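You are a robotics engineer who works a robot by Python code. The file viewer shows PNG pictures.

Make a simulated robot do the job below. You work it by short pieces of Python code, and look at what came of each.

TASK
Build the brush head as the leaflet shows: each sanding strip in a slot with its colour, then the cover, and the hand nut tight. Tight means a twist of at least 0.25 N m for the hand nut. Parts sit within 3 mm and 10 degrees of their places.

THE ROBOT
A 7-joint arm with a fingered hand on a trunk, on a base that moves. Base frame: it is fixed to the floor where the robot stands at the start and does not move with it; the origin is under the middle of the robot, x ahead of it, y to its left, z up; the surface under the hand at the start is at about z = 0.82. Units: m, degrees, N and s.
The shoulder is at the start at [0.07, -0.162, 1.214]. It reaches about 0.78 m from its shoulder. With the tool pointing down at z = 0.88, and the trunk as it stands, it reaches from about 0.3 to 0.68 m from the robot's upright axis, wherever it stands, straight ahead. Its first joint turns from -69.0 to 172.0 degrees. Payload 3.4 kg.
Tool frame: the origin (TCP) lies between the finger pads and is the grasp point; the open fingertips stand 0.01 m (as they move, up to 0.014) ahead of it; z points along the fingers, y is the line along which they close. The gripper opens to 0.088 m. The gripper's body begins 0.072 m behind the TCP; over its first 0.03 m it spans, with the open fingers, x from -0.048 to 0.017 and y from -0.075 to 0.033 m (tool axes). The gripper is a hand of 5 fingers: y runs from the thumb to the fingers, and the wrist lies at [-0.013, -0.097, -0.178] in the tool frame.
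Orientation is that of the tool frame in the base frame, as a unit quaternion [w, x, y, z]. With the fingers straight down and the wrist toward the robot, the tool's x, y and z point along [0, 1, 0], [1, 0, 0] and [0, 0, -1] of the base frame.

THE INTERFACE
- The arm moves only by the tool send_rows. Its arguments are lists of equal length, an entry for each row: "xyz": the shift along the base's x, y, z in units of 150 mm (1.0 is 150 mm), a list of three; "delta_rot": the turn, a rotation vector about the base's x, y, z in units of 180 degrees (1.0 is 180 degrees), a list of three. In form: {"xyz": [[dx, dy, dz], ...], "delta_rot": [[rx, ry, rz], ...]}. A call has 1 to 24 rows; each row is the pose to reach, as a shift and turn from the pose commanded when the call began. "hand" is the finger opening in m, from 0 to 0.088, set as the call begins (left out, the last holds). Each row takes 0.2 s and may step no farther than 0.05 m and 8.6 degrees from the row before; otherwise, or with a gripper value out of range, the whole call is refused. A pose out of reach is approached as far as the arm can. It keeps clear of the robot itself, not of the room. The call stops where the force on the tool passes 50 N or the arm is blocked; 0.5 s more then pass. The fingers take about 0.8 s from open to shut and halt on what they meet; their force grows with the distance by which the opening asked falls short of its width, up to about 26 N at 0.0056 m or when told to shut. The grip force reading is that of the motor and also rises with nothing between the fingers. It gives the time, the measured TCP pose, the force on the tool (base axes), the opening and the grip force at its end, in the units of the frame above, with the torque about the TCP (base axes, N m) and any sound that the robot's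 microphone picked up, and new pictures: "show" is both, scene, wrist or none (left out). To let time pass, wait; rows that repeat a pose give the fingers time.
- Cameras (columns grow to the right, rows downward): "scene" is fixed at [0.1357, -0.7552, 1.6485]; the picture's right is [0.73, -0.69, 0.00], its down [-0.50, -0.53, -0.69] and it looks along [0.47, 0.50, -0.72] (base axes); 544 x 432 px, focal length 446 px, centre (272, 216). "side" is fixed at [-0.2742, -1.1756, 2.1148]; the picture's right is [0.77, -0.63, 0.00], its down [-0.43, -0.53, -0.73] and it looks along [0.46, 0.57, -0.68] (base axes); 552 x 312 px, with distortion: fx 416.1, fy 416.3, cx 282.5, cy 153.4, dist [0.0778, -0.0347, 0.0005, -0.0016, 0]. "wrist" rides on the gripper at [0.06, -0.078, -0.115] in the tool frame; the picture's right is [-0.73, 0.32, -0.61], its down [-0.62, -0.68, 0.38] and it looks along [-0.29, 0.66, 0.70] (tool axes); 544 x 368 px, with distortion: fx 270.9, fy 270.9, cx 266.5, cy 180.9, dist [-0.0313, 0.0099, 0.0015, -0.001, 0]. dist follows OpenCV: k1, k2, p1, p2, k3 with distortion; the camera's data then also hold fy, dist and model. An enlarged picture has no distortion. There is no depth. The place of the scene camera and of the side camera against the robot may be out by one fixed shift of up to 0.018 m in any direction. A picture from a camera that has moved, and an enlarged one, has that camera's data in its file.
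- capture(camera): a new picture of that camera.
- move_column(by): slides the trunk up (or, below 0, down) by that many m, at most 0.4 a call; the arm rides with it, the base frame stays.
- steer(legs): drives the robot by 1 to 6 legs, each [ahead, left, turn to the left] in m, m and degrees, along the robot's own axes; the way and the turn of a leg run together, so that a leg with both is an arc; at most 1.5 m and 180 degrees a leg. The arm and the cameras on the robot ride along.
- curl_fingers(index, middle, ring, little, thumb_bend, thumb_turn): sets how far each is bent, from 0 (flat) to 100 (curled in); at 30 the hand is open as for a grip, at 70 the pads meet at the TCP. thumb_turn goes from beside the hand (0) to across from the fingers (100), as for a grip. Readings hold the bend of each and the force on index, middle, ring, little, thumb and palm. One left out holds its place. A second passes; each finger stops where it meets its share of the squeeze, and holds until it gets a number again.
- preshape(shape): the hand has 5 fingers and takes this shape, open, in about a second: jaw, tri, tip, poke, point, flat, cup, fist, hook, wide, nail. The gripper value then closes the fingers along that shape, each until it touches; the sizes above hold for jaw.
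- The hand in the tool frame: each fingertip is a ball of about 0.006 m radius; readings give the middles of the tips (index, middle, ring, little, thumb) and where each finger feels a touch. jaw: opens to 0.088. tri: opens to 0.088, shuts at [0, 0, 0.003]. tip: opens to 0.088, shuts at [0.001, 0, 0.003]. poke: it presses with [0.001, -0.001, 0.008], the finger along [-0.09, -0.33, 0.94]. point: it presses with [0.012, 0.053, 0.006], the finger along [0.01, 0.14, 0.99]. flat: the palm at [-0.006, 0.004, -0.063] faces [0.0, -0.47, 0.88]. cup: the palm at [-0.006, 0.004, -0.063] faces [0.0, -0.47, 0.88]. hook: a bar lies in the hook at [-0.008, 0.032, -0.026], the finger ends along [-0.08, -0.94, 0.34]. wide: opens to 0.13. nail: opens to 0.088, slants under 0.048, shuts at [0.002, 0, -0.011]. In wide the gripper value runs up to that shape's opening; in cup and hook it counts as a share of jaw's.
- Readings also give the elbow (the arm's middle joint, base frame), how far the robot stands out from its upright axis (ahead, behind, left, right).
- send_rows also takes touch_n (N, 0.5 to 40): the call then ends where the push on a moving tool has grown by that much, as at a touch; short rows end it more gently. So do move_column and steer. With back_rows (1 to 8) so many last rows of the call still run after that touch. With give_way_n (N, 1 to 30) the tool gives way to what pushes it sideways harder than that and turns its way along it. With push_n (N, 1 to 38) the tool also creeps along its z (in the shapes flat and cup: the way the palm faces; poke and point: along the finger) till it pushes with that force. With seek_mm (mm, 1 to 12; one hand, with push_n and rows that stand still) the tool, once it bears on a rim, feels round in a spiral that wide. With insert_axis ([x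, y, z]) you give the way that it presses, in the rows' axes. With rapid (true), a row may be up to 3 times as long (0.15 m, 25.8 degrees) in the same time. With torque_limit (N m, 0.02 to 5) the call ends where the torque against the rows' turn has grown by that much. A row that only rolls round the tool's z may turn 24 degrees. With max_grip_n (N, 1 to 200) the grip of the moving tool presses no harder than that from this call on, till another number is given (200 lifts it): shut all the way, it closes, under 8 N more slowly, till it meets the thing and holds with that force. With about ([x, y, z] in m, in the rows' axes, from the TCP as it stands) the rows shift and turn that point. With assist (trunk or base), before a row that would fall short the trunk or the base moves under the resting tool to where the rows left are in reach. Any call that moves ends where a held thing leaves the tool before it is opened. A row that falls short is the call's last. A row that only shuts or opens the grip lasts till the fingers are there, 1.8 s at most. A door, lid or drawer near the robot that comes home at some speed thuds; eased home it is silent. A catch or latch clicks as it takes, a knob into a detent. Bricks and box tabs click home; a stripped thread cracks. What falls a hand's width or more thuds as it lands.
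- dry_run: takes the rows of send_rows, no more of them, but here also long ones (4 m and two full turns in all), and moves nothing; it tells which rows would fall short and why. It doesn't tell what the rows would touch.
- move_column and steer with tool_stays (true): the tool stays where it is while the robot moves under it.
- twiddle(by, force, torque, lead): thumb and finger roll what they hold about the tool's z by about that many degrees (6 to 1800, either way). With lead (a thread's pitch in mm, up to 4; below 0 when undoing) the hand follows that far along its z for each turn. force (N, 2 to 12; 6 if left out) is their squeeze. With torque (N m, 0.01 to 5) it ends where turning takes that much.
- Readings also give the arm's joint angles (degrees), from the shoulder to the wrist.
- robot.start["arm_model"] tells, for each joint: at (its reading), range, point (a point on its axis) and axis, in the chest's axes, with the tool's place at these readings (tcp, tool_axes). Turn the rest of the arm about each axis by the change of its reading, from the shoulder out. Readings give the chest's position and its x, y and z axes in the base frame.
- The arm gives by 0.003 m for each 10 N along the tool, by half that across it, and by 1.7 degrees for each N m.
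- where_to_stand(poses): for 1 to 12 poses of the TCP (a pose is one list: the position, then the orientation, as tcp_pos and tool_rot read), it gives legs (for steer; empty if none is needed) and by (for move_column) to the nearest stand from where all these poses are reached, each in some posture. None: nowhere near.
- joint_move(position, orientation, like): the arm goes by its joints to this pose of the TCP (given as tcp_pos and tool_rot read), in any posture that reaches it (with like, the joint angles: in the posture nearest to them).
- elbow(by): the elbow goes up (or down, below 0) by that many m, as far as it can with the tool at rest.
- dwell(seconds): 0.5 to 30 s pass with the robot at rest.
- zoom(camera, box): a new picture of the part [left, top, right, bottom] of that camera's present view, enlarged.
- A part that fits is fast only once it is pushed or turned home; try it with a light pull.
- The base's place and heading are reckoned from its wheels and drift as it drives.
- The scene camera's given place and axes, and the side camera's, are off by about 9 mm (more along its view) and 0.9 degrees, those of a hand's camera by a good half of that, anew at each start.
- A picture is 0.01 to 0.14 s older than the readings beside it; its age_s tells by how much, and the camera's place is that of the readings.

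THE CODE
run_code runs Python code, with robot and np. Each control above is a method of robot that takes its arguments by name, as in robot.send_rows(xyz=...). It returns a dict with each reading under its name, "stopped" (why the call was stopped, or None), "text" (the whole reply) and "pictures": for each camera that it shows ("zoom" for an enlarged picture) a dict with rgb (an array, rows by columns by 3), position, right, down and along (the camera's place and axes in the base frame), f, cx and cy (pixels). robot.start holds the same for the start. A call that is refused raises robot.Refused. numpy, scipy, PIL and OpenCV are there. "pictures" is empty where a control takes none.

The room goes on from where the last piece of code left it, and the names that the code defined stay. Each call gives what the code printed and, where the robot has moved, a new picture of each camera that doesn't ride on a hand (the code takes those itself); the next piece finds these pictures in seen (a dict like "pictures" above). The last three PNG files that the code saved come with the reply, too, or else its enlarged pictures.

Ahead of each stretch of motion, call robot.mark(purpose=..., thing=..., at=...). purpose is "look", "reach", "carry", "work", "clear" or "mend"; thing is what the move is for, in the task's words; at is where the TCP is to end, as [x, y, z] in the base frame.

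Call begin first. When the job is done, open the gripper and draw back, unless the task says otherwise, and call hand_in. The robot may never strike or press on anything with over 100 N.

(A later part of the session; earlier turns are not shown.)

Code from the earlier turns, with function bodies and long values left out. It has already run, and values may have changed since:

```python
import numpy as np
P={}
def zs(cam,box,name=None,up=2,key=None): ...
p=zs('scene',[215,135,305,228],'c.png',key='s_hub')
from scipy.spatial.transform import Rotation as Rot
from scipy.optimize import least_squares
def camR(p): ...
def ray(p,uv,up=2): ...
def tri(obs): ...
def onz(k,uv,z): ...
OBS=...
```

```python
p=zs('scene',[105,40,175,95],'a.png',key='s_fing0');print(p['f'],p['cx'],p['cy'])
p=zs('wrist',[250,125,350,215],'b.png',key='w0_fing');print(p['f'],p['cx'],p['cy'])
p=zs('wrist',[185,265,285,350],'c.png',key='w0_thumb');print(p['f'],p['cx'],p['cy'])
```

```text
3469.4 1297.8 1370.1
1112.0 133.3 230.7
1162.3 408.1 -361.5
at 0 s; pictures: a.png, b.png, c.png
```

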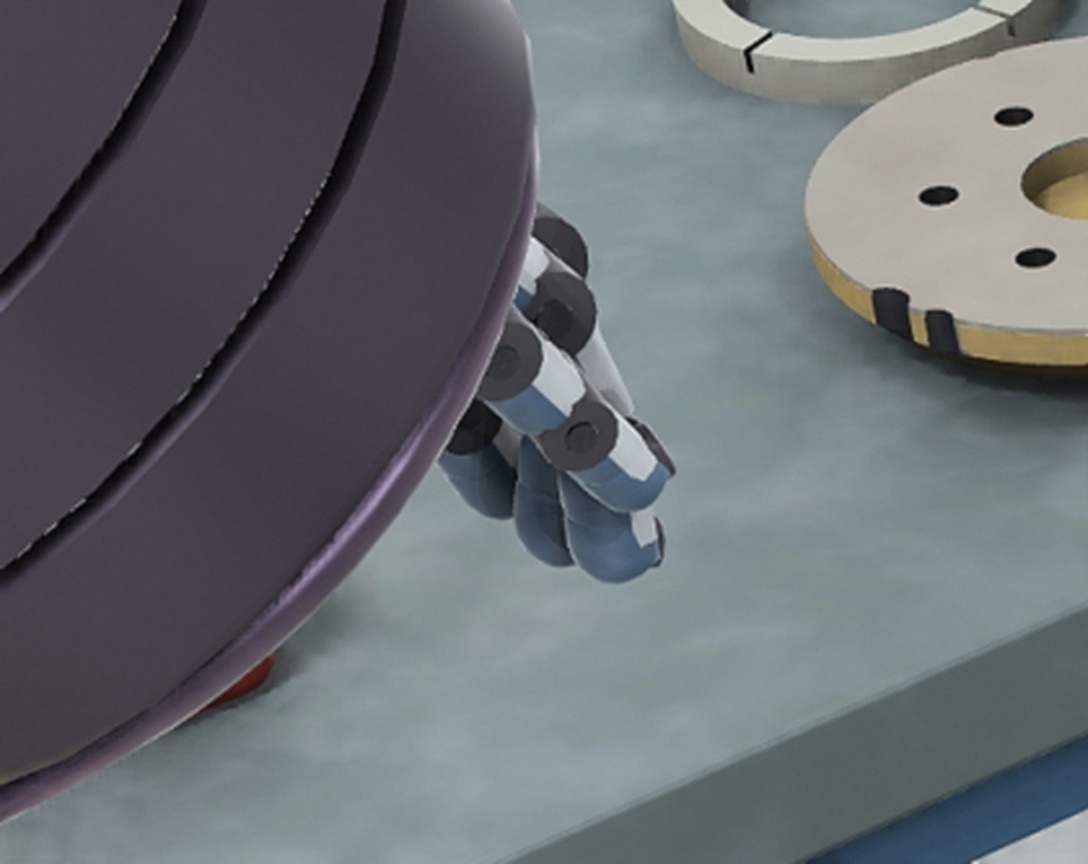

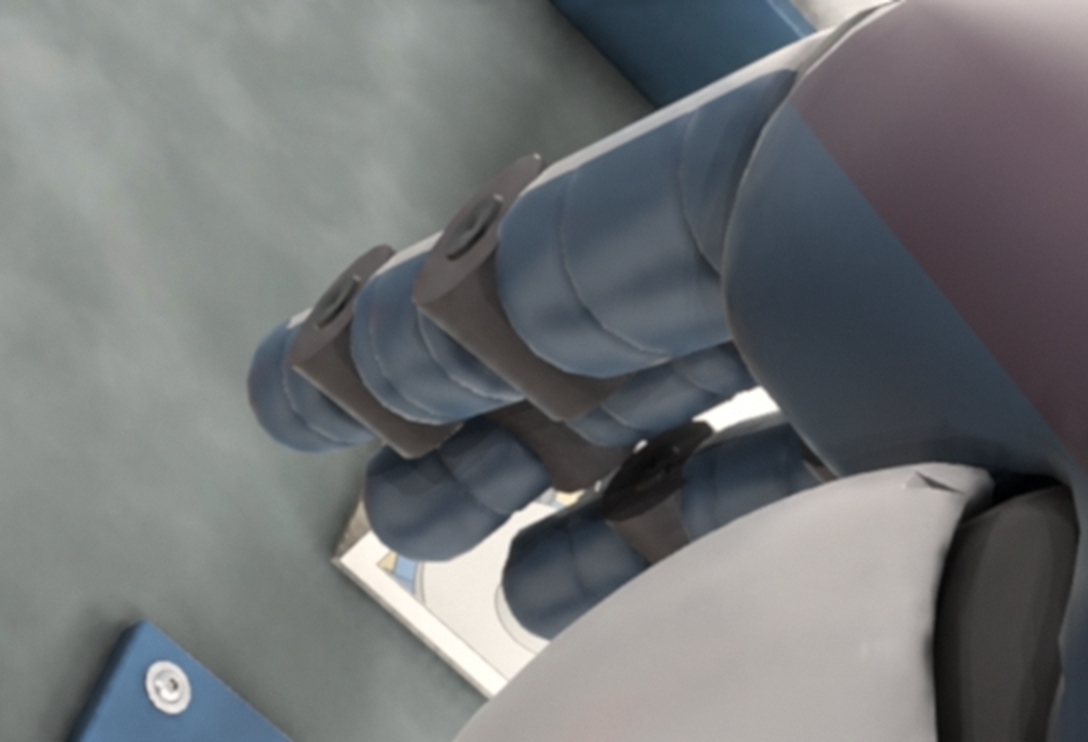

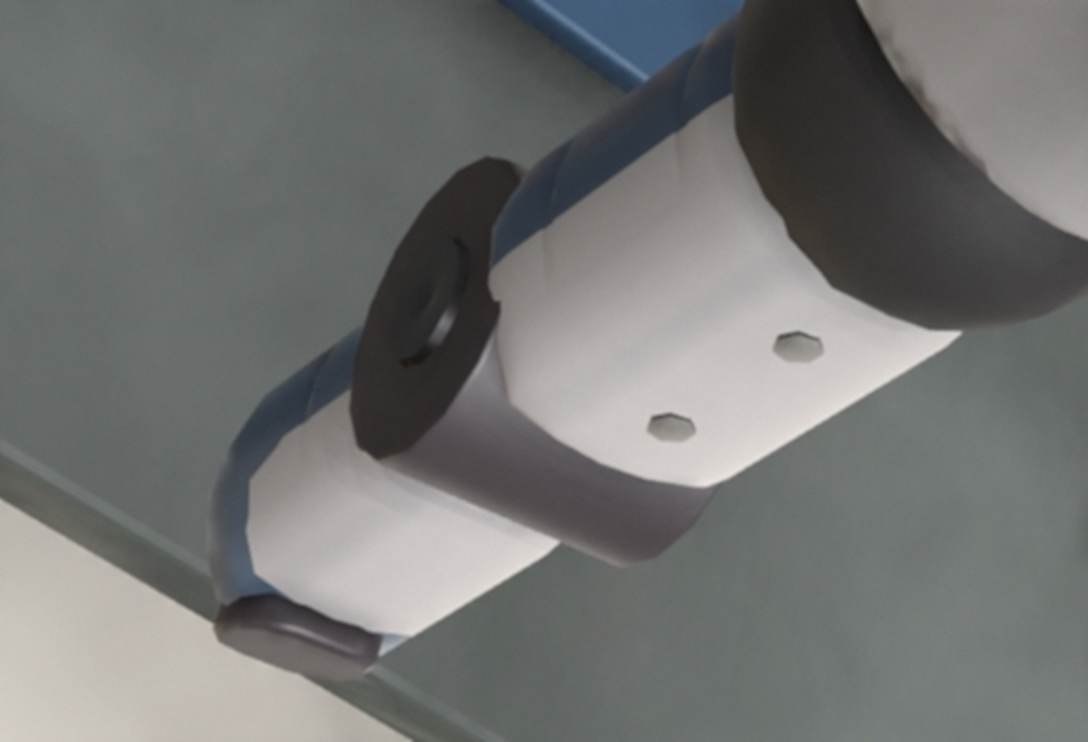

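```python
def q2R(q): return Rot.from_quat([q[1],q[2],q[3],q[0]]).as_matrix()
def R2q(R):
    q=Rot.from_matrix(R).as_quat();return [float(q[3]),float(q[0]),float(q[1]),float(q[2])]
def Rz(a): 
    c,s=np.cos(a),np.sin(a);return np.array([[c,-s,0],[s,c,0],[0,0,1.]])
def rv(v): return Rot.from_rotvec(v).as_matrix()
S0=robot.start
class Fit:
    def __init__(s): s.v={};s.pr={}
    def add(s,k,v,sig=None):
        v=np.atleast_1d(np.array(v,float));s.v[k]=v.copy();s.pr[k]=(v.copy(),np.ones_like(v)*(sig if sig is not None else 1e3))
    def solve(s,fun,keys=None,loss='soft_l1',show=False,nfev=60):
        keys=keys or list(s.v);idx=np.cumsum([0]+[len(s.v[k]) for k in keys])
        def un(x):
            V=dict(s.v)
            for i,k in enumerate(keys):V[k]=x[idx[i]:idx[i+1]]
            return V
        def f(x):
            V=un(x);return np.concatenate([np.ravel(fun(V))]+[(V[k]-s.pr[k][0])/s.pr[k][1] for k in keys])
        r=least_squares(f,np.concatenate([s.v[k] for k in keys]),loss=loss,f_scale=2.,x_scale='jac',max_nfev=nfev)
        s.v=un(r.x)
        C=np.linalg.pinv(r.jac.T@r.jac);sd=np.sqrt(np.abs(np.diag(C)))
        s.sd={k:sd[idx[i]:idx[i+1]] for i,k in enumerate(keys)}
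        if show:
            for k in keys: print(k,s.v[k],'+-',s.sd[k])
        return r
def cam(V,k):
    p=P[k];R=camR(p);o=np.array(p['position'],float)
    if k[0]=='s': return o+V['s_t'],R@rv(V['s_r'])
    if k[0]=='d': return o+V['d_t'],R@rv(V['d_r'])
    return o+R@V['w_t'],R@rv(V['w_r'])
def proj(V,k,X,up=2):
    o,R=cam(V,k);p=P[k];c=(np.asarray(X,float)-o)@R
    return up*np.stack([p['f']*c[...,0]/c[...,2]+p['cx'],p['f']*c[...,1]/c[...,2]+p['cy']],-1)
F=Fit()
F.add('s_t',[0,0,0],.012);F.add('s_r',[0,0,0],.012);F.add('w_t',[0,0,0],.003);F.add('w_r',[0,0,0],.007)
F.add('zt',.82,.01);F.add('rr',[.61,.16,0]);F.add('rb',[.61,-.40,0]);F.add('rk',[.09,.21,.024]);F.add('hub',[.67,-.12,0])
F.add('plate',[.15,.01,.06]);F.add('hubd',[.14,.023]);F.add('cov',[.93,.16,.016]);F.add('nut',[.55,-.66,.02,.025,0])
for k in ['r1_oL','r1_iR','r2_oL','r2_iR','r3_oL','r3_iR','r4_oL','r4_iR','b1_oL','b1_iL']: F.add(k,tri(OBS[k])[0][:2])
F.add('hs',.11)
def rackpt(V,r,sx,sy,top):
    q=V[r];d=V['rk'];return np.array([q[0],q[1],V['zt'][0]])+Rz(q[2])@np.array([sx*d[0]/2,sy*d[1]/2,top*d[2]])
def hubpt(V,x,y,z):
    q=V['hub'];return np.array([q[0],q[1],V['zt'][0]])+Rz(q[2])@np.array([x,y,z])
R0=q2R(S0['tool_rot']);T0=np.array(S0['tcp_pos']);tips0=T0+np.array(S0['fingertips'])@R0.T
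O=[]
def ob(k,fn,uv,s=2.): O.append((k,fn,np.array(uv,float),s))
for k,r,L in [('s_red','rr',[((-1,1,1),(179,378)),((-1,-1,1),(630,757)),((1,-1,1),(899,604)),((-1,-1,0),(641,828)),((1,-1,0),(906,672))]),
  ('w0_red','rr',[((-1,1,1),(139,262)),((-1,-1,1),(761,695)),((1,-1,1),(892,507)),((-1,1,0),(137,299)),((-1,-1,0),(736,712))]),
  ('s_blue','rb',[((-1,1,1),(138,302)),((-1,-1,1),(722,797)),((1,-1,1),(941,597)),((-1,1,0),(140,356)),((-1,-1,0),(712,848))]),
  ('w0_blue','rb',[((-1,1,1),(140,460)),((1,1,1),(214,92)),((-1,1,0),(63,457)),((1,1,0),(139,101))])]:
    for a,uv in L: ob(k,lambda V,r=r,a=a:rackpt(V,r,*a),uv)
for n in ['r1_oL','r1_iR','r2_oL','r2_iR','r3_oL','r3_iR','r4_oL','r4_iR','b1_oL','b1_iL']:
    for k,uv in OBS[n]: ob(k,lambda V,n=n:np.r_[V[n],V['zt']+V['hs']],uv)
for k,uv in OBS['cover']: ob(k,lambda V:np.r_[V['cov'][:2],V['zt']+V['cov'][2]],uv)
for k,a,uv in [('s_hub',(-1,1),(241,540)),('s_hub',(-1,-1),(527,775)),('s_hub',(1,-1),(848,555)),('w0_base',(-1,1),(365,505)),('w0_base',(1,1),(540,143))]:
    ob(k,lambda V,a=a:hubpt(V,a[0]*V['plate'][2],a[1]*V['plate'][2],V['plate'][1]),uv)
for k,a,uv in [('s_hub',(-1,1,0),(174,569)),('s_hub',(-1,-1,0),(525,861)),('s_hub',(1,-1,0),(920,586)),('s_hub',(-1,1,1),(172,544)),('s_hub',(1,-1,1),(920,563))]:
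    ob(k,lambda V,a=a:hubpt(V,a[0]*V['plate'][0]/2,a[1]*V['plate'][0]/2,a[2]*V['plate'][1]),uv,3)
for ang,uv in [(0,(668,321)),(90,(380,314)),(135,(310,406)),(180,(361,502)),(225,(504,545)),(270,(654,508)),(315,(722,415))]:
    ob('s_hubtop',lambda V,a=np.radians(ang):hubpt(V,V['hubd'][1]*np.cos(a),V['hubd'][1]*np.sin(a),V['hubd'][0]),uv,1)
nutv=[(456,217),(567,215),(674,266),(750,356),(774,465),(740,567),(648,627),(537,629),(428,575),(353,482),(331,373),(372,274)]
for i,uv in enumerate(nutv): ob('s_nut',lambda V,i=i:np.r_[V['nut'][:2],V['zt']+V['nut'][2]]+V['nut'][3]*np.array([np.cos(V['nut'][4]+1.1-i*np.pi/6),np.sin(V['nut'][4]+1.1-i*np.pi/6),0]),uv)
for i,uv in [(6,(629,677)),(7,(514,682)),(8,(405,629)),(9,(331,534)),(10,(311,427))]: ob('s_nut',lambda V,i=i:np.r_[V['nut'][:2],V['zt']]+V['nut'][3]*np.array([np.cos(V['nut'][4]+1.1-i*np.pi/6),np.sin(V['nut'][4]+1.1-i*np.pi/6),0]),uv)
print(proj(F.v,'s_fing0',tips0),proj(F.v,'w0_fing',tips0),proj(F.v,'w0_thumb',tips0))
for k,i,uv,s in [('s_fing0',2,(613,537),6),('s_fing0',1,(560,520),8),('w0_fing',0,(316,385),6),('w0_fing',1,(433,492),6),('w0_fing',2,(575,572),8),('w0_thumb',4,(325,540),20)]:
    ob(k,lambda V,i=i:tips0[i],uv,s)
def res(V): return np.concatenate([(proj(V,k,fn(V))-uv)/s for k,fn,uv,s in O])
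r=F.solve(res,show=True)
print(np.round(res(F.v),1))
```

```text
[[ 393.8355  660.3916]
 [ 456.6557  698.9938]
 [ 511.4971  718.7531]
 [ 521.645   650.4483]
 [-270.3446  932.5788]] [[ 389.6271  383.8302]
 [ 504.058   478.0019]
 [ 658.5401  574.358 ]
 [ 896.7979  613.5588]
 [ -68.8529 1666.0044]] [[ 944.7921 -804.0786]
 [1064.3992 -705.6471]
 [1225.869  -604.9325]
 [1474.9042 -563.9584]
 [ 465.5733  536.0933]]
s_t [-0.0066  0.0139 -0.0021] +- [0.0053 0.0061 0.0044]
s_r [-0.0257 -0.0033  0.0017] +- [0.0021 0.0039 0.0041]
w_t [ 0.0046 -0.0002 -0.0008] +- [0.0006 0.0008 0.0013]
w_r [ 0.0005  0.0082 -0.0104] +- [0.0036 0.003  0.0039]
zt [0.8248] +- [0.003]
rr [ 0.6     0.1556 -0.0039] +- [0.0014 0.0012 0.0058]
rb [ 0.5963 -0.4156 -0.0071] +- [0.0028 0.0037 0.006 ]
rk [0.0881 0.2161 0.0248] +- [0.0007 0.0017 0.0004]
hub [ 0.6573 -0.1303 -0.0061] +- [0.0018 0.0018 0.0058]
plate [0.1462 0.0117 0.0592] +- [0.0013 0.0006 0.0005]
hubd [0.1532 0.0221] +- [0.0014 0.0002]
cov [0.9121 0.1515 0.0149] +- [0.0037 0.0025 0.0011]
nut [ 0.5117 -0.6249  0.0136  0.0227  0.0123] +- [0.0037 0.0053 0.0003 0.0002 0.006 ]
r1_oL [0.5769 0.2384] +- [0.0015 0.0017]
r1_iR [0.6064 0.2278] +- [0.0016 0.0016]
r2_oL [0.5768 0.1874] +- [0.0013 0.0013]
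r2_iR [0.6064 0.1764] +- [0.0015 0.0013]
r3_oL [0.5767 0.1362] +- [0.0012 0.0011]
r3_iR [0.6059 0.1252] +- [0.0013 0.0011]
r4_oL [0.5763 0.0847] +- [0.0011 0.0009]
r4_iR [0.6056 0.0741] +- [0.0013 0.001 ]
b1_oL [ 0.5739 -0.3325] +- [0.0023 0.003 ]
b1_iL [ 0.6031 -0.3344] +- [0.0024 0.0031]
hs [0.1027] +- [0.0009]
[-0.3 -0.3 -0.9  0.2 -0.4  0.   0.5 -0.4  0.8  0.9  0.5 -0.3  0.3 -0.2  0.2 -0.6 -0.3  0.6 -0.4 -0.1  0.9 -0.1  0.9  0.9 -0.6  0.  -0.4 -1.1 -0.4 -0.6  0.2
  0.1 -0.6  0.1 -0.2  0.5  0.6 -0.3 -0.2 -0.1  0.2 -0.   0.3  0.2 -0.2 -0.  -0.3 -0.4  0.2  0.2  0.1 -0.1 -0.1  0.1  0.1 -0.3 -0.1  0.2  0.2  0.3 -0.2 -0.1
  0.3 -0.3 -0.3  0.3 -0.   0.3 -0.  -0.3 -0.2 -0.1  0.3 -0.  -0.1  0.4  0.  -0.2 -0.1  0.2  0.1 -0.2  0.6  0.7  0.2  0.1  0.5  0.5  0.1 -0.1 -0.4  0.1  0.3
  0.2 -0.3  0.1 -0.4  0.5 -0.3 -1.4  0.2 -1.7  0.1 -0.5  0.2  0.4  0.3 -0.  -0.5 -0.  -0.2 -0.   0.3  0.3 -0.4 -0.2  0.   0.9 -0.1  0.   0.1 -0.4  0.2  0.3
  0.3  0.7 -0.5 -0.9  2.  -0.8  0.1  0.2 -0.5  0.6 -0.5 -0.4  0.4 -1.  -0.9  0.7 -0.8  0.4  0.  -0.1  0.2 -0.   0.2  0.3  0.3 -0.8  0.   0.1 -0.4 -0.3 -0.2
  0.7 -0.6 -1.4  0.9  1.2  0.9 -0.4]
at 0 s; pictures: none, as the robot has not moved
```

```python
AM=S0['arm_model'];QA=np.radians(AM['at']);AX=np.array(AM['axis']);AX/=np.linalg.norm(AX,axis=1)[:,None];PT=np.array(AM['point']);QL=np.radians(AM['range'])
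TC=np.array(AM['tcp']);TA=np.array(AM['tool_axes']).T
def rod(a,t):
    K=np.array([[0,-a[2],a[1]],[a[2],0,-a[0]],[-a[1],a[0],0]]);return np.eye(3)+np.sin(t)*K+(1-np.cos(t))*K@K
def fk(q):
    R=np.eye(3);t=np.zeros(3);ps=[];as_=[]
    for i in range(7):
        ps.append(R@PT[i]+t);as_.append(R@AX[i])
        Ri=rod(AX[i],q[i]-QA[i]);t=t+R@(PT[i]-Ri@PT[i]);R=R@Ri
    return R@TC+t,R@TA,np.array(ps),np.array(as_)
def Rtool(psi):
    a=np.radians(psi);y=np.array([np.cos(a),np.sin(a),0]);z=np.array([0,0,-1.]);return np.array([np.cross(y,z),y,z]).T
print(np.array(AM['point']),Rtool(0))
# analytic-like sweep over the elbow's swivel
SH=PT[1].copy()
Wl=TA.T@(PT[5]-TC);print('wrist in tool',Wl,'j7 axis in tool',TA.T@AX[6], 'upper',np.linalg.norm(PT[3]-SH),'fore',np.linalg.norm(PT[5]-PT[3]))
def ik(p,R,q0,it=60):
    q=q0.copy();mid=QL.mean(1);hr=(QL[:,1]-QL[:,0])/2
    for k in range(it):
        t,Rc,ps,ax=fk(q)
        e=np.r_[p-t,0.3*Rot.from_matrix(R@Rc.T).as_rotvec()]
        J=np.r_[np.cross(ax,t-ps).T,0.3*ax.T]
        Jp=J.T@np.linalg.inv(J@J.T+1e-4*np.eye(6))
        u=(q-mid)/hr
        dq=Jp@e+(np.eye(7)-np.linalg.pinv(J)@J)@(-0.25*u**7)*(k<it-8)
        n=np.abs(dq).max()
        q=np.clip(q+dq*min(1,.3/max(n,1e-9)),QL[:,0],QL[:,1])
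    t,Rc,ps,ax=fk(q)
    err=np.linalg.norm(p-t)+0.1*np.linalg.norm(Rot.from_matrix(R@Rc.T).as_rotvec())
    return q,err,np.degrees(np.minimum(q-QL[:,0],QL[:,1]-q)).min()
import time
t0=time.time()
def sweep(p):
    out={}
    qs,e,m=ik(p,Rtool(45),QA)
    for rng in (range(45,271,15),range(30,-136,-15)):
        q=qs
        for psi in rng:
            q,e,m=ik(p,Rtool(psi),q,30);out[psi]=(round(m) if e<1e-3 else -1,q)
    return out
for p in [(.45,-.13,-.2),(.45,-.13,-.1),(.45,-.13,-.35),(.55,-.13,-.2),(.35,-.13,-.2),(.4,.16,-.28),(.4,-.42,-.28)]:
    o=sweep(np.array(p));print(p,' '.join(f'{k}:{o[k][0]}' for k in sorted(o)))
print(time.time()-t0)
```

```text
[[ 0.069  -0.0941  0.0001]
 [ 0.069  -0.1606  0.0002]
 [ 0.1439 -0.1824  0.0503]
 [ 0.3269 -0.2059  0.1666]
 [ 0.352  -0.1213  0.1647]
 [ 0.3533  0.0528  0.13  ]
 [ 0.3865  0.0527  0.0861]] [[-0.  1.  0.]
 [ 1.  0.  0.]
 [ 0.  0. -1.]]
wrist in tool [-0.0126 -0.0969 -0.1778] j7 axis in tool [0.     0.6018 0.7986] upper 0.3102474173945692 fore 0.26260656884396477
(0.45, -0.13, -0.2) -135:-1 -120:-1 -105:0 -90:3 -75:5 -60:5 -45:5 -30:5 -15:7 0:10 15:13 30:16 45:21 60:27 75:25 90:18 105:12 120:7 135:1 150:-1 165:-1 180:-1 195:-1 210:-1 225:-1 240:-1 255:-1 270:-1
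(0.45, -0.13, -0.1) -135:-1 -120:-1 -105:-1 -90:0 -75:3 -60:5 -45:6 -30:7 -15:8 0:11 15:14 30:18 45:22 60:21 75:18 90:12 105:6 120:-1 135:-1 150:-1 165:-1 180:-1 195:-1 210:-1 225:-1 240:-1 255:-1 270:-1
(0.45, -0.13, -0.35) -135:-1 -120:-1 -105:-1 -90:-1 -75:2 -60:1 -45:0 -30:1 -15:3 0:9 15:21 30:27 45:32 60:38 75:37 90:27 105:19 120:13 135:7 150:2 165:-1 180:-1 195:-1 210:-1 225:-1 240:-1 255:-1 270:-1
(0.55, -0.13, -0.2) -135:-1 -120:-1 -105:-1 -90:-1 -75:2 -60:4 -45:6 -30:9 -15:12 0:16 15:21 30:28 45:29 60:26 75:19 90:11 105:3 120:-1 135:-1 150:-1 165:-1 180:-1 195:-1 210:-1 225:-1 240:-1 255:-1 270:-1
(0.35, -0.13, -0.2) -135:-1 -120:-1 -105:-1 -90:-1 -75:-1 -60:-1 -45:-1 -30:-1 -15:-1 0:-1 15:-1 30:-1 45:-1 60:4 75:10 90:15 105:17 120:12 135:8 150:4 165:1 180:-1 195:-1 210:-1 225:-1 240:0 255:0 270:-1
(0.4, 0.16, -0.28) -135:-1 -120:-1 -105:-1 -90:-1 -75:-1 -60:-1 -45:-1 -30:-1 -15:3 0:7 15:10 30:14 45:20 60:28 75:34 90:34 105:28 120:21 135:14 150:7 165:-1 180:-1 195:-1 210:-1 225:-1 240:-1 255:-1 270:-1
(0.4, -0.42, -0.28) -135:-1 -120:-1 -105:-1 -90:-1 -75:-1 -60:1 -45:13 -30:26 -15:29 0:33 15:39 30:44 45:34 60:22 75:9 90:0 105:-1 120:-1 135:-1 150:-1 165:-1 180:-1 195:-1 210:-1 225:-1 240:-1 255:-1 270:-1
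2.568044662475586
at 0 s; pictures: none, as the robot has not moved
```

```python
KS=[np.array([[0,-a[2],a[1]],[a[2],0,-a[0]],[-a[1],a[0],0]]) for a in AX];K2=[K@K for K in KS]
def fkb(Q):
    N=len(Q);R=np.tile(np.eye(3),(N,1,1));t=np.zeros((N,3));ps=np.zeros((N,7,3));ax=np.zeros((N,7,3))
    for i in range(7):
        ps[:,i]=R@PT[i]+t;ax[:,i]=R@AX[i]
        d=Q[:,i]-QA[i];Ri=np.eye(3)+np.sin(d)[:,None,None]*KS[i]+(1-np.cos(d))[:,None,None]*K2[i]
        t=t+np.einsum('nij,nj->ni',R,PT[i]-Ri@PT[i]);R=R@Ri
    return R@TC+t,R@TA,ps,ax
MID=QL.mean(1);HR=(QL[:,1]-QL[:,0])/2
def ikb(p,R,Q,it=50):
    Q=Q.copy()
    for k in range(it):
        t,Rc,ps,ax=fkb(Q)
        e=np.c_[p-t,0.3*Rot.from_matrix(R@Rc.transpose(0,2,1)).as_rotvec()]
        J=np.concatenate([np.cross(ax,t[:,None]-ps),0.3*ax],2).transpose(0,2,1)
        Jp=J.transpose(0,2,1)@np.linalg.inv(J@J.transpose(0,2,1)+2e-5*np.eye(6))
        g=(np.exp(-(Q-QL[:,0])/.15)-np.exp(-(QL[:,1]-Q)/.15))*.2*(k<it-8)
        dq=np.einsum('nij,nj->ni',Jp,e-np.einsum('nij,nj->ni',J,g))+g
        n=np.abs(dq).max(1,keepdims=True)
        Q=np.clip(Q+dq*np.minimum(1,.35/np.maximum(n,1e-9)),QL[:,0]-.3,QL[:,1]+.3)
    t,Rc,ps,ax=fkb(Q)
    err=np.linalg.norm(p-t,axis=1)+0.1*np.linalg.norm(Rot.from_matrix(R@Rc.transpose(0,2,1)).as_rotvec(),axis=1)
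    m=np.degrees(np.minimum(Q-QL[:,0],QL[:,1]-Q)).min(1);m[err>1e-3]=-99
    return Q,m
rng=np.random.default_rng(0)
def best(ps_,Rs,ns=12):
    n=len(ps_);Q=MID+HR*rng.uniform(-.8,.8,(n*ns,7));Q[:,0]=np.radians(rng.uniform(40,130,n*ns));Q[:,2]=np.radians(rng.uniform(-130,10,n*ns));Q[:,1]=np.radians(rng.uniform(0,80,n*ns))
    Q,m=ikb(np.repeat(ps_,ns,0),np.repeat(Rs,ns,0),Q);m=m.reshape(n,ns);Q=Q.reshape(n,ns,7);i=m.argmax(1)
    return Q[np.arange(n),i],m[np.arange(n),i]
psis=np.arange(-180,180,22.5);RS=np.array([Rtool(a) for a in psis])
print(' '*22,psis)
t0=time.time()
for z in (-.48,-.38):
  for x in (.3,.38,.46):
    for y in (-.42,-.13,.16):
        Q,m=best(np.tile([x,y,z],(len(psis),1)),RS);print(f'{x:5.2f} {y:5.2f} {z:5.2f}',' '.join(f'{a:4.0f}' for a in m))
print(time.time()-t0)
```

```text
[-180.  -157.5 -135.  -112.5  -90.   -67.5  -45.   -22.5    0.    22.5   45.    67.5   90.   112.5  135.   157.5]
 0.30 -0.42 -0.48   17   17   11   10   12   15   28   42   35   58   53   34   24   15   11   10
 0.30 -0.13 -0.48   18   13   10    7    3    3   11   20   15   24   27   33   39   37   31   25
 0.30  0.16 -0.48    2  -11  -99  -99  -15  -12   -9   -1    8   16   21   33   33   29   23   13
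 0.38 -0.42 -0.48    2   17   14   12   15   15   30   36   54   43   45   28    7  -99  -99  -99
 0.38 -0.13 -0.48   12    9    7    6    5    3    9   15   21   35   40   47   48   35   27   17
 0.38  0.16 -0.48  -99  -99  -99  -99  -99  -13   -6    1    9   17   29   31   28   23   13  -99
 0.46 -0.42 -0.48  -99  -99    7   20   19   23   37   52   66   51   29  -99  -99  -99  -99  -99
 0.46 -0.13 -0.48  -99   -3    0    4    6    7    9   16   28   46   43   48   39   27   11   -4
 0.46  0.16 -0.48  -99  -99  -99  -99  -99  -99  -99    4   14   21   24   24   19  -99  -99  -99
 0.30 -0.42 -0.38   18   15    4    2    7    7   21   24   31   40   29   28   20   10    4   12
 0.30 -0.13 -0.38   16   12    9    6    2   -2    1    4    2    3    8   14   21   27   27   21
 0.30  0.16 -0.38    8   -1   -8  -12  -13  -13  -11   -8   -1    4   13   22   31   32   25   18
 0.38 -0.42 -0.38    9    1    8    6   10   10   24   35   41   50   46   30   14    3   -2   -0
 0.38 -0.13 -0.38   10    7    6    6    4    2    0    0    6   16   21   29   37   33   25   16
 0.38  0.16 -0.38   -4  -99  -99  -99  -15  -11   -7   -2    6   14   25   32   33   29   21   10
 0.46 -0.42 -0.38  -99    2   21   10   10   15   27   41   55   50   33   20  -99  -99  -99  -99
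 0.46 -0.13 -0.38   -0   -1    1    3    5    6    5    9   20   32   38   39   38   25   15    5
 0.46  0.16 -0.38  -99  -99  -99  -99  -99  -14   -5    3   11   20   26   26   28   21    1  -99
1.7371563911437988
at 0 s; pictures: none, as the robot has not moved
```

```python
HUB=np.array([.657,-.130,.978])
RED=[np.array([.590,y,.9275]) for y in (.233,.182,.131,.079)]
BLU=[np.array([.587,y,.9275]) for y in (-.338,-.389,-.440,-.491)]
def gR(theta,g,tilt=0):
    # tool orientation for strip with outward direction theta; tilt>0 moves the wrist outward
    R=Rtool(theta-90 if g=='A' else theta+90)
    o=np.array([np.cos(np.radians(theta)),np.sin(np.radians(theta)),0])
    return rv(np.cross([0,0,1.],o)*np.radians(tilt))@R
def tochest(p,R,st):
    bx,by,h,H=st;Rh=Rz(np.radians(h));return Rh.T@(p-[bx,by,H]),Rh.T@R
TILTS=(-15,0,15,30)
def evalstand(st,ns=6):
    L=[];keys=[]
    for g in 'AB':
      for tl in TILTS:
        for nm,pp in (('r0',RED[0]),('r3',RED[3]),('b0',BLU[0]),('b3',BLU[3])):
            for dz in (-.012,):
                L.append(tochest(pp+[0,0,dz],gR(180,g,tl),st));keys.append((nm,g,tl))
        for th in range(0,360,45):
            o=np.array([np.cos(np.radians(th)),np.sin(np.radians(th)),0])
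            for dz in (-.012,.095):
                L.append(tochest(HUB+o*.064+[0,0,dz],gR(th,g,tl),st));keys.append((th,g,tl))
    Q,m=best(np.array([l[0] for l in L]),np.array([l[1] for l in L]),ns)
    D={}
    for k,a in zip(keys,m):D[k]=min(D.get(k,99),a)
    out={}
    for th in range(0,360,45):
        c='r' if th%90==0 else 'b'
        out[th]=max((min(D[(th,g,tl)],max(D[(c+'0',g,tl)],D[(c+'3',g,tl)])),g,tl) for g in 'AB' for tl in TILTS)
    return out,D
t0=time.time()
for h in (0,-20,20):
  for bx in (.25,.31):
    for by in (-.1,0,.1):
        st=(bx,by,h,1.44);o,D=evalstand(st)
        print(st,' '.join(f'{k}:{v[0]:.0f}{v[1]}{v[2]}' for k,v in o.items()),'|',[round(D[(n,'A',0)]) for n in('r0','r3','b0','b3')],[round(D[(n,'B',0)]) for n in('r0','r3','b0','b3')])
print(time.time()-t0)
```

```text
(0.25, -0.1, 0, 1.44) 0:3A-15 45:15B0 90:11A-15 135:24A-15 180:20A0 225:33A15 270:11A15 315:20B30 | [-99, 24, 42, 17] [-99, -99, 5, 15]
(0.25, 0, 0, 1.44) 0:5A-15 45:22B-15 90:9A-15 135:16A-15 180:27A0 225:31A30 270:6A15 315:29B30 | [12, 31, 33, -99] [-99, -3, 11, 24]
(0.25, 0.1, 0, 1.44) 0:5A0 45:17B-15 90:20A-15 135:12A15 180:27A15 225:16A15 270:4B30 315:39B15 | [16, 10, -99, -99] [-99, 3, 20, 41]
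(0.31, -0.1, 0, 1.44) 0:4A0 45:13B15 90:4A0 135:13A-15 180:24A-15 225:26A0 270:20A30 315:34B30 | [-14, 27, 48, 30] [-99, -99, 5, 11]
(0.31, 0, 0, 1.44) 0:5A0 45:20B-15 90:8A-15 135:12A-15 180:26A-15 225:27A30 270:11A15 315:26B30 | [16, 26, 38, -99] [-99, -14, 11, 19]
(0.31, 0.1, 0, 1.44) 0:3B-15 45:27B-15 90:9A-15 135:9A0 180:30A-15 225:27A30 270:10A15 315:39B15 | [35, 44, 18, -99] [-10, 2, 18, 29]
(0.25, -0.1, -20, 1.44) 0:-99B30 45:5A-15 90:2A0 135:27A0 180:9A30 225:39A30 270:-99B30 315:30B30 | [-99, 2, 37, -99] [-99, -99, 4, 13]
(0.25, 0, -20, 1.44) 0:4A-15 45:9B-15 90:16A0 135:19A0 180:27A15 225:25A30 270:-11B30 315:24B0 | [-99, 21, 25, -99] [-99, -99, 10, 24]
(0.25, 0.1, -20, 1.44) 0:7A-15 45:1A30 90:28A-15 135:17A30 180:33A0 225:20B30 270:2B30 315:27B15 | [12, 36, -99, -99] [-99, -5, 18, 26]
(0.31, -0.1, -20, 1.44) 0:-5A0 45:9B-15 90:5A0 135:25A-15 180:15A15 225:28A30 270:9A15 315:14B0 | [-99, 11, 35, 24] [-99, -99, 5, 14]
(0.31, 0, -20, 1.44) 0:3A0 45:16B-15 90:15A-15 135:18A-15 180:26A0 225:35A30 270:7A15 315:26B15 | [-1, 28, 30, -99] [-99, -14, 10, 19]
(0.31, 0.1, -20, 1.44) 0:5A-15 45:21B-15 90:19A-15 135:11A15 180:27A0 225:23A30 270:5B30 315:37B15 | [19, 42, 3, -99] [-99, -4, 17, 30]
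(0.25, -0.1, 20, 1.44) 0:4A0 45:20B-15 90:2A-15 135:14A-15 180:25A-15 225:30A0 270:16A30 315:22B30 | [13, 23, 35, 21] [-99, -5, 7, 20]
(0.25, 0, 20, 1.44) 0:5A30 45:30B-15 90:9A-15 135:15A-15 180:30A-15 225:33A15 270:7A15 315:35B30 | [31, 48, 35, -99] [-99, 5, 12, 32]
(0.25, 0.1, 20, 1.44) 0:8B-15 45:22B-15 90:13A-15 135:7A15 180:31A0 225:11B30 270:17A-15 315:44B15 | [37, 42, -99, -99] [1, 7, 20, 30]
(0.31, -0.1, 20, 1.44) 0:5A0 45:21B15 90:3A-15 135:15B-15 180:14A-15 225:26A-15 270:22A30 315:22B30 | [16, 40, 52, 29] [-99, -3, 5, 14]
(0.31, 0, 20, 1.44) 0:6B-15 45:32B-15 90:6B-15 135:11B-15 180:18A-15 225:24A0 270:13A0 315:27B15 | [32, 41, 41, -99] [-99, 5, 12, 16]
(0.31, 0.1, 20, 1.44) 0:9B-15 45:25B-15 90:9B-15 135:6A0 180:29A-15 225:14A15 270:17A0 315:30B0 | [42, 25, 13, -99] [2, 6, 11, 30]
6.674679517745972
at 0 s; pictures: none, as the robot has not moved
```

```python
def best(ps_,Rs,ns=12):
    n=len(ps_);Q=MID+HR*rng.uniform(-.85,.85,(n*ns,7));Q[:,0]=np.radians(rng.uniform(0,160,n*ns));Q[:,1]=np.radians(rng.uniform(-15,100,n*ns));Q[:,3]=np.radians(rng.uniform(50,120,n*ns))
    Q,m=ikb(np.repeat(ps_,ns,0),np.repeat(Rs,ns,0),Q);m=m.reshape(n,ns);Q=Q.reshape(n,ns,7);i=m.argmax(1)
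    return Q[np.arange(n),i],m[np.arange(n),i]
def od(th): return np.array([np.cos(np.radians(th)),np.sin(np.radians(th)),0])
for st in [(.28,-.01,20,1.44),(.28,.0,10,1.44)]:
  print(st)
  for nm,pp,th,g,tl in [('r0',RED[0]+[0,0,-.012],180,'A',0),('r3',RED[3]+[0,0,-.012],180,'A',0),('r3',RED[3]+[0,0,-.012],180,'B',0),('b0',BLU[0]+[0,0,-.012],180,'A',0),('b2',BLU[2]+[0,0,-.012],180,'A',0),('b2',BLU[2]+[0,0,-.012],180,'B',0),('b3',BLU[3]+[0,0,-.012],180,'B',0)]+[(f'{th} {dz}',HUB+od(th)*.064+[0,0,dz],th,g,0) for th,g in [(0,'A'),(90,'A'),(180,'A'),(270,'A'),(45,'A'),(45,'B'),(135,'A'),(225,'A'),(225,'B'),(315,'B')] for dz in(-.012,.095)]:
    p,R=tochest(pp,gR(th,g,tl),st);Q,m=best(p[None],R[None],40);print(nm,g,np.round(np.degrees(Q[0])),round(m[0]),'elbow',np.round(fk(Q[0])[2][3],2))
print(robot.dry_run(xyz=[[0,0,-1.5]],delta_rot=[[0,0,.5]]))
```

```text
(0.28, -0.01, 20, 1.44)
r0 A [  46.   11. -101.   76.   38.  -28.   17.] 34 elbow [ 0.29 -0.19 -0.22]
r3 A [ 28.  38. -82.  98.  38. -31.  -4.] 46 elbow [ 0.2  -0.33 -0.23]
r3 B [  65.   -8. -139.   70.  -89.   77.   18.] 4 elbow [ 0.33 -0.1  -0.15]
b0 A [-20.  72. -42.  71. -27.  43.  41.] 38 elbow [ 0.05 -0.45 -0.11]
b2 A [  7.  65. -85.  30.   2.  70.  20.] 11 elbow [ 0.09 -0.43 -0.15]
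b2 B [ 43.   3. 125.  92. -27. -34. -17.] 22 elbow [ 0.27 -0.2  -0.24]
b3 B [ 33.   7. 116.  83. -32. -39.  -2.] 30 elbow [ 0.22 -0.23 -0.26]
0 -0.012 A [  77.   32. -137.   91. -108.   74.    3.] 7 elbow [ 0.33 -0.31 -0.08]
0 0.095 A [  97.   36. -144.  110.  -99.   79.    5.] 2 elbow [ 0.33 -0.33  0.01]
90 -0.012 A [-23.  -2.   1. 119. -13. -61.  20.] 20 elbow [-0.02 -0.15 -0.3 ]
90 0.095 A [-14. -24.  15. 139. 166.  80. 170.] -2 elbow [ 0.03 -0.04 -0.28]
180 -0.012 A [ 36.  74. -98. 111.  81. -10. -47.] 33 elbow [ 0.13 -0.45 -0.09]
180 0.095 A [  72.   88. -122.  130.   78.  -21.  -37.] 14 elbow [ 0.1  -0.47 -0.02]
270 -0.012 A [  69.   55. -125.   84.  -67.   64.   36.] 17 elbow [ 0.25 -0.4  -0.09]
270 0.095 A [ 92.  -9. 134. 102.  58.  64. -52.] 13 elbow [ 0.38 -0.13 -0.01]
45 -0.012 A [  -7.  -15.    8.  107.  136.   75. -125.] 6 elbow [ 0.06 -0.08 -0.3 ]
45 0.095 A [  96.   31. -147.  125. -129.   82.   -7.] -1 elbow [ 0.34 -0.31  0.01]
45 -0.012 B [  65.   49. -116.   77.  132.  -49. -116.] 31 elbow [ 0.26 -0.38 -0.1 ]
45 0.095 B [  83.   59. -120.   96.  -53.   54.   78.] 27 elbow [ 0.25 -0.41 -0.04]
135 -0.012 A [  50.   63. -122.  121.  -23.  -45.   97.] 23 elbow [ 0.18 -0.42 -0.11]
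135 0.095 A [ -23.   63.  -20.  142. -162.   53. -144.] 2 elbow [ 0.04 -0.43 -0.15]
225 -0.012 A [  49.   69. -104.   96.  117.  -45. -115.] 36 elbow [ 0.17 -0.44 -0.09]
225 0.095 A [  77.   82. -118.  114.  -65.   54.   77.] 27 elbow [ 0.13 -0.46 -0.03]
225 -0.012 B [-28.  -9.  12. 123. -31. -70.  54.] 11 elbow [-0.05 -0.12 -0.28]
225 0.095 B [-20. -22.  21. 144. -31. -84.  27.] -3 elbow [-0.   -0.05 -0.28]
315 -0.012 B [-22.  50.  -7. 103.  54. -36. -16.] 41 elbow [ 0.02 -0.4  -0.2 ]
315 0.095 B [-28.  47.  16. 122.  57. -59. -13.] 22 elbow [-0.   -0.39 -0.19]
(0.28, 0.0, 10, 1.44)
r0 A [ 36.   3. -86.  70.  45. -37. -12.] 26 elbow [ 0.25 -0.15 -0.25]
r3 A [ 30.  30. -83.  93.  47. -35. -18.] 46 elbow [ 0.21 -0.29 -0.24]
r3 B [  62.  -16. -139.   64.   89.  -80. -168.] 1 elbow [ 0.32 -0.06 -0.15]
b0 A [ 28.  71. -92.  69. -21.  42.  40.] 39 elbow [ 0.13 -0.44 -0.11]
b2 A [  29.   60. -108.   26.    0.   72.   23.] 9 elbow [ 0.15 -0.41 -0.16]
b2 B [ 51.  -1. 126.  90. -27. -27. -26.] 21 elbow [ 0.3  -0.18 -0.21]
b3 B [ 45.   5. 119.  81. -35. -30. -16.] 28 elbow [ 0.28 -0.21 -0.23]
0 -0.012 A [  77.   20. -138.   85. -105.   75.   -2.] 6 elbow [ 0.35 -0.25 -0.09]
0 0.095 A [  97.   23. -143.  104.  -96.   77.    0.] 4 elbow [ 0.36 -0.27  0.01]
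90 -0.012 A [-18.  -3.  -5. 115. -13. -61.  15.] 20 elbow [ 0.   -0.14 -0.3 ]
90 0.095 A [-13. -24.   6. 135. 164.  81. 168.] -1 elbow [ 0.03 -0.04 -0.28]
180 -0.012 A [  46.   66. -104.  108.   88.  -17.  -55.] 36 elbow [ 0.17 -0.43 -0.11]
180 0.095 A [  75.   77. -120.  127.   84.  -25.  -40.] 17 elbow [ 0.16 -0.46 -0.04]
270 -0.012 A [  72.   42. -128.   77.  -64.   67.   33.] 14 elbow [ 0.3  -0.35 -0.09]
270 0.095 A [  92.   50. -133.   96.  -62.   73.   41.] 8 elbow [ 0.28 -0.38 -0.01]
45 -0.012 A [ -5. -15.  -0. 102. -45. -74.  55.] 7 elbow [ 0.07 -0.08 -0.3 ]
45 0.095 A [  97.   20. -145.  120. -127.   79.  -11.] 2 elbow [ 0.37 -0.25  0.01]
45 -0.012 B [  66.   37. -115.   70.  130.  -55. -116.] 26 elbow [ 0.3  -0.33 -0.12]
45 0.095 B [  85.   45. -122.   90.  -48.   55.   74.] 25 elbow [ 0.3  -0.36 -0.03]
135 -0.012 A [  52.   57. -118.  118.  -13.  -40.   84.] 26 elbow [ 0.21 -0.41 -0.13]
135 0.095 A [  67.   67. -119.  138.    5.  -47.   70.] 6 elbow [ 0.2  -0.44 -0.07]
225 -0.012 A [  58.   59. -109.   91.  -64.   50.   66.] 31 elbow [ 0.22 -0.41 -0.1 ]
225 0.095 A [  82.   69. -121.  110.  -63.   56.   76.] 25 elbow [ 0.2  -0.44 -0.03]
225 -0.012 B [ -24.   -8.    6.  120.  147.   70. -130.] 11 elbow [-0.03 -0.12 -0.29]
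225 0.095 B [-17. -22.  13. 141. -34. -84.  24.] -3 elbow [ 0.01 -0.05 -0.28]
315 -0.012 B [  2.  57. -36. 100.  54. -32.  -9.] 44 elbow [ 0.1  -0.41 -0.18]
315 0.095 B [  77.   77. -119.  118.   40.  -22.   35.] 26 elbow [ 0.16 -0.46 -0.03]
{'stopped': None, 'text': 'every row is in reach\nfingertips at the last pose, as now bent (base frame): [[0.447, 0.113, 0.939], [0.461, 0.114, 0.938], [0.475, 0.114, 0.941], [0.488, 0.112, 0.957], [0.451, 0.014, 0.94]]', 'every row is in reach': '', 'fingertips at the last pose, as now bent (base frame)': [[0.447, 0.113, 0.939], [0.461, 0.114, 0.938], [0.475, 0.114, 0.941], [0.488, 0.112, 0.957], [0.451, 0.014, 0.94]], 'pictures': {}}
at 0 s; pictures: scene, side
```

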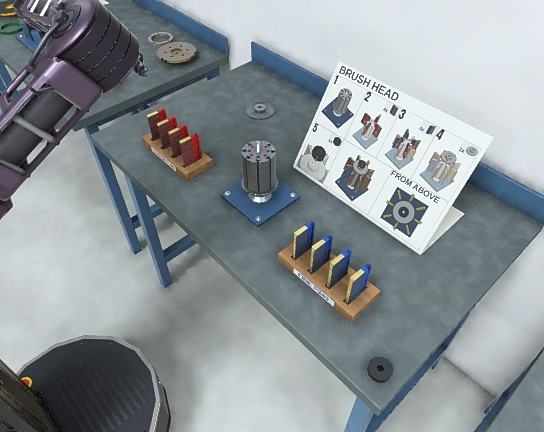

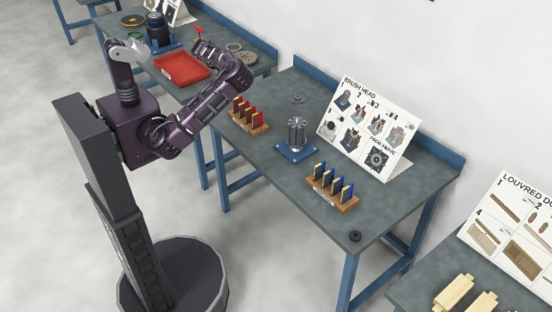

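```python
CUR={'p':np.array(S0['tcp_pos']),'R':q2R(S0['tool_rot'])}
def rows(poses):
    return dict(xyz=[[float(a) for a in (p-CUR['p'])/.15] for p,R in poses],delta_rot=[[float(a) for a in Rot.from_matrix(R@CUR['R'].T).as_rotvec()/np.pi] for p,R in poses])
CH0=np.array(S0['chest position'])
def emu(p,R,st):
    a,b=tochest(p,R,st);return a+CH0,b
def psiR(psi,g,tl): return gR(psi+90 if g=='A' else psi-90,g,tl)
def task(src,th,g,tl=0,psi_place=None,psi0=20):
    pk=90 if g=='A' else -90
    pl=psi_place
    L=[]
    L.append((src+[0,0,.15],psiR((psi0+pk)/2,g,tl/2)))
    L.append((src+[0,0,.03],psiR(pk,g,tl)));L.append((src+[0,0,-.012],psiR(pk,g,tl)));L.append((src+[0,0,.03],psiR(pk,g,tl)))
    a=src+[0,0,.12];b=HUB+od(th)*.064+[0,0,.10]
    for s in (.25,.5,.75,1): L.append((a+(b-a)*s,psiR(pk+(pl-pk)*s,g,tl)))
    L.append((b+[0,0,-.05],psiR(pl,g,tl)));L.append((b+[0,0,-.112],psiR(pl,g,tl)))
    return L
def dr(L,st): return robot.dry_run(**rows([emu(p,R,st) for p,R in L]))['text'].split('\nfingertips')[0]
st=(.28,0,10,1.44);t0=time.time()
for nm,L in [('r0',task(RED[1],0,'A',0,-90)),('r90',task(RED[0],90,'A',0,0)),('r180',task(RED[2],180,'A',0,90)),('r270',task(RED[3],270,'A',0,180)),
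  ('b45A',task(BLU[0],45,'A',0,-45)),('b45B',task(BLU[2],45,'B',0,135)),('b135',task(BLU[0],135,'A',0,45)),('b225',task(BLU[1],225,'A',0,135)),('b315',task(BLU[3],315,'B',0,45)),('b315A',task(BLU[1],315,'A',0,225))]:
    print(nm,dr(L,st),round(time.time()-t0,1))
```

```text
r0 would fall short: row 8, 9, 10 (row 8: joint 6, 7 at its end (1 is at the shoulder); short by 0.07 m and 38.0 degrees; another posture of the arm reaches the last pose; with assist the robot looks for a place from which the rows are in reach) 0.6
r90 every row is in reach 0.8
r180 every row is in reach 0.9
r270 would fall short: row 5 (row 5: joint 3 at its end (1 is at the shoulder); short by 0.016 m and 3.0 degrees; another posture of the arm reaches the last pose; with assist the robot looks for a place from which the rows are in reach) 1.2
b45A would fall short: row 1, 2, 3, 4, 5 (row 1: joint 4 at its end (1 is at the shoulder); short by 0.406 m and 31.0 degrees; another posture of the arm reaches the last pose; with assist the robot looks for a place from which the rows are in reach) 1.5
b45B would fall short: row 1, 2, 3, 4, 5, 6, 7 (row 1: joint 4 at its end (1 is at the shoulder); short by 0.481 m and 32.0 degrees; another posture of the arm reaches the last pose; with assist the robot looks for a place from which the rows are in reach) 1.9
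b135 would fall short: row 1, 2, 3, 4, 5 (row 1: joint 4 at its end (1 is at the shoulder); short by 0.406 m and 31.0 degrees; another posture of the arm reaches the last pose; with assist the robot looks for a place from which the rows are in reach) 2.2
b225 would fall short: row 1, 2, 3, 4 (row 1: joint 4 at its end (1 is at the shoulder); short by 0.447 m and 32.0 degrees; another posture of the arm reaches the last pose; with assist the robot looks for a place from which the rows are in reach) 2.5
b315 would fall short: row 1, 2, 3, 4, 5, 6, 7 (row 1: joint 4 at its end (1 is at the shoulder); short by 0.524 m and 33.0 degrees; another posture of the arm reaches the last pose; with assist the robot looks for a place from which the rows are in reach) 2.9
b315A would fall short: row 1, 2, 3, 4, 7, 8, 9, 10 (row 1: joint 4 at its end (1 is at the shoulder); short by 0.447 m and 32.0 degrees; another posture of the arm reaches the last pose; with assist the robot looks for a place from which the rows are in reach) 4.0
at 0 s; pictures: scene, side
```

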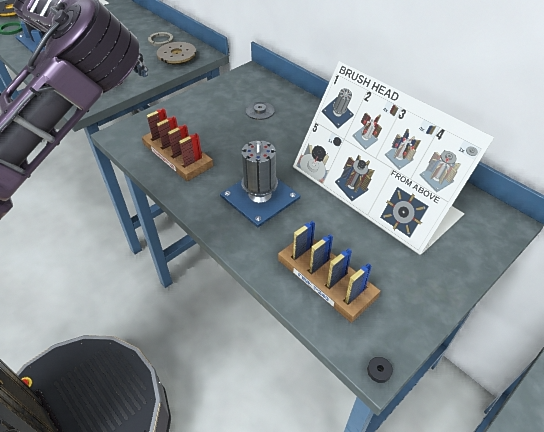

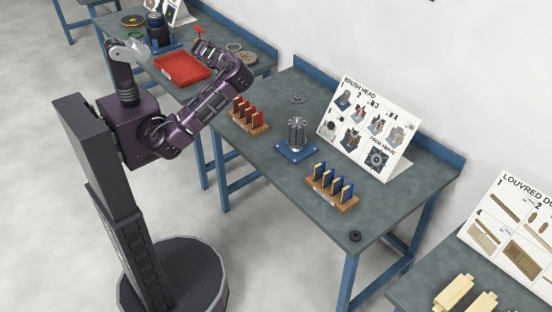

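```python
import re
def short(t):
    if t.startswith('every'): return 'OK'
    m=re.search(r'row ([\d, ]+) \(row \d+: (.*?)(?: \(1 is|;).*?short by ([\d.]+) m and ([\d.]+)',t)
    return f"r{m.group(1).replace(' ','')}:{m.group(2).replace(' at its end','').replace('joint ','j').replace(' ','')}:{m.group(4)}" if m else t
def dr2(L,st):
    pre=[(np.array([.47,-.05,-.2])+CH0,Rtool(50))]
    return short(robot.dry_run(**rows(pre+[emu(p,R,st) for p,R in L]))['text'].split('\nfingertips')[0])
t0=time.time()
for H in (1.44,1.3):
 for h in (0,25):
  for bx in (.18,.28):
    for by in (0,.12,.24):
        st=(bx,by,h,H)
        print(st,[dr2(task(RED[3],0,'A',tl,-90,psi0=70),st) for tl in (0,-20)],dr2(task(RED[3],0,'B',0,90,psi0=40),st))
print(time.time()-t0)
```

```text
(0.18, 0, 0, 1.44) ['OK', 'r9,10,11:j6,7:18.0'] r3,4,5,6:j2,6:16.0
(0.18, 0.12, 0, 1.44) ['OK', 'r7,8,9,10,11:j3,5:16.0'] r3,5,6,8,11:j6,7:16.0
(0.18, 0.24, 0, 1.44) ['OK', 'r8,9,10,11:j3,5:42.0'] r3,5,8,9,10,11:j6,7:8.0
(0.28, 0, 0, 1.44) ['r9:j6,7:8.0', 'r8,9,10,11:j6,7:16.0'] r3,4,5,6,7,9:j2,6,7:65.0
(0.28, 0.12, 0, 1.44) ['OK', 'r8,9,10,11:j6:2.0'] r2,3,4,5,6,7,9:j3,6,7:8.0
(0.28, 0.24, 0, 1.44) ['OK', 'OK'] r2,3,4,5,6,7:j3,4,6:15.0
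(0.18, 0, 25, 1.44) ['OK', 'r7,8,9,10,11:j3,5:34.0'] r3,4,5,6,9:j6,7:52.0
(0.18, 0.12, 25, 1.44) ['OK', 'r9:j6,7:6.0'] r2,3,4,5,6:j3,6:20.0
(0.18, 0.24, 25, 1.44) ['r8,9,10,11:j1,5:27.0', 'r6:j5:3.0'] r2,3,4,5,6,9,10,11:j3,4,6:14.0
(0.28, 0, 25, 1.44) ['r7,8,9,10,11:j6:22.0', "r8,9,10,11:thearmwouldmeettherobot'sbody:10.0"] r2,3,4,5,6,7,8:j6,7:22.0
(0.28, 0.12, 25, 1.44) ['r8,9,10:j6:29.0', 'r9,10,11:j6:40.0'] r2,3,4,5,6,7,8,10,11:j4,6:54.0
(0.28, 0.24, 25, 1.44) ['r6,9,10,11:j1,5:26.0', 'r6:j5:25.0'] r2,3,4,5,6,7:j4:65.0
(0.18, 0, 0, 1.3) ['OK', 'r9,10,11:j6,7:8.0'] r3,4,5:j2,6,7:8.0
(0.18, 0.12, 0, 1.3) ['OK', 'OK'] r3,4,5,6:j6,7:21.0
(0.18, 0.24, 0, 1.3) ['OK', 'OK'] r3,4,5,6,9,10,11:j6,7:14.0
(0.28, 0, 0, 1.3) ['r11:j3,7:0.0', 'r7,8,9,10,11:j4:8.0'] r3,4,5,6:thearmwouldmeettherobot'sbody:51.0
(0.28, 0.12, 0, 1.3) ['r6,7,8,9:j4:8.0', 'r7,8,9,10,11:j4:7.0'] r2,3,4,5,6,7,8,9:j4,6:31.0
(0.28, 0.24, 0, 1.3) ['r9:j3,6:34.0', 'r9:j3,6:16.0'] r2,3,4,5,6,7,8,9:j4:38.0
(0.18, 0, 25, 1.3) ['r8,9,10,11:j3,6:4.0', 'r8,9,10,11:j3,6:4.0'] r3,4,5,6:j6,7:43.0
(0.18, 0.12, 25, 1.3) ['r8:j6:30.0', 'r9,10,11:j6:41.0'] r2,3,4,5,6,7,8,9:j4,6:36.0
(0.18, 0.24, 25, 1.3) ['OK', 'OK'] r2,3,4,5,6,7,9,10,11:j4:55.0
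(0.28, 0, 25, 1.3) ['r2,3,6,7,8,9,10,11:j4:1.0', 'r2,6,7,8,9,10,11:j4:0.0'] r2,3,4,5,6,7,8,9,10,11:j4,6,7:10.0
(0.28, 0.12, 25, 1.3) ['r2,3,6,7,8,9,10,11:j4:2.0', 'r2,7,8,9,10,11:j4:2.0'] r2,3,4,5,6,7,8,9,10,11:j4:61.0
(0.28, 0.24, 25, 1.3) ['r2,3,7,8:j4:2.0', 'OK'] r2,3,4,5,6,7,8,9:j4:69.0
28.9828360080719
at 0 s; pictures: scene, side
```

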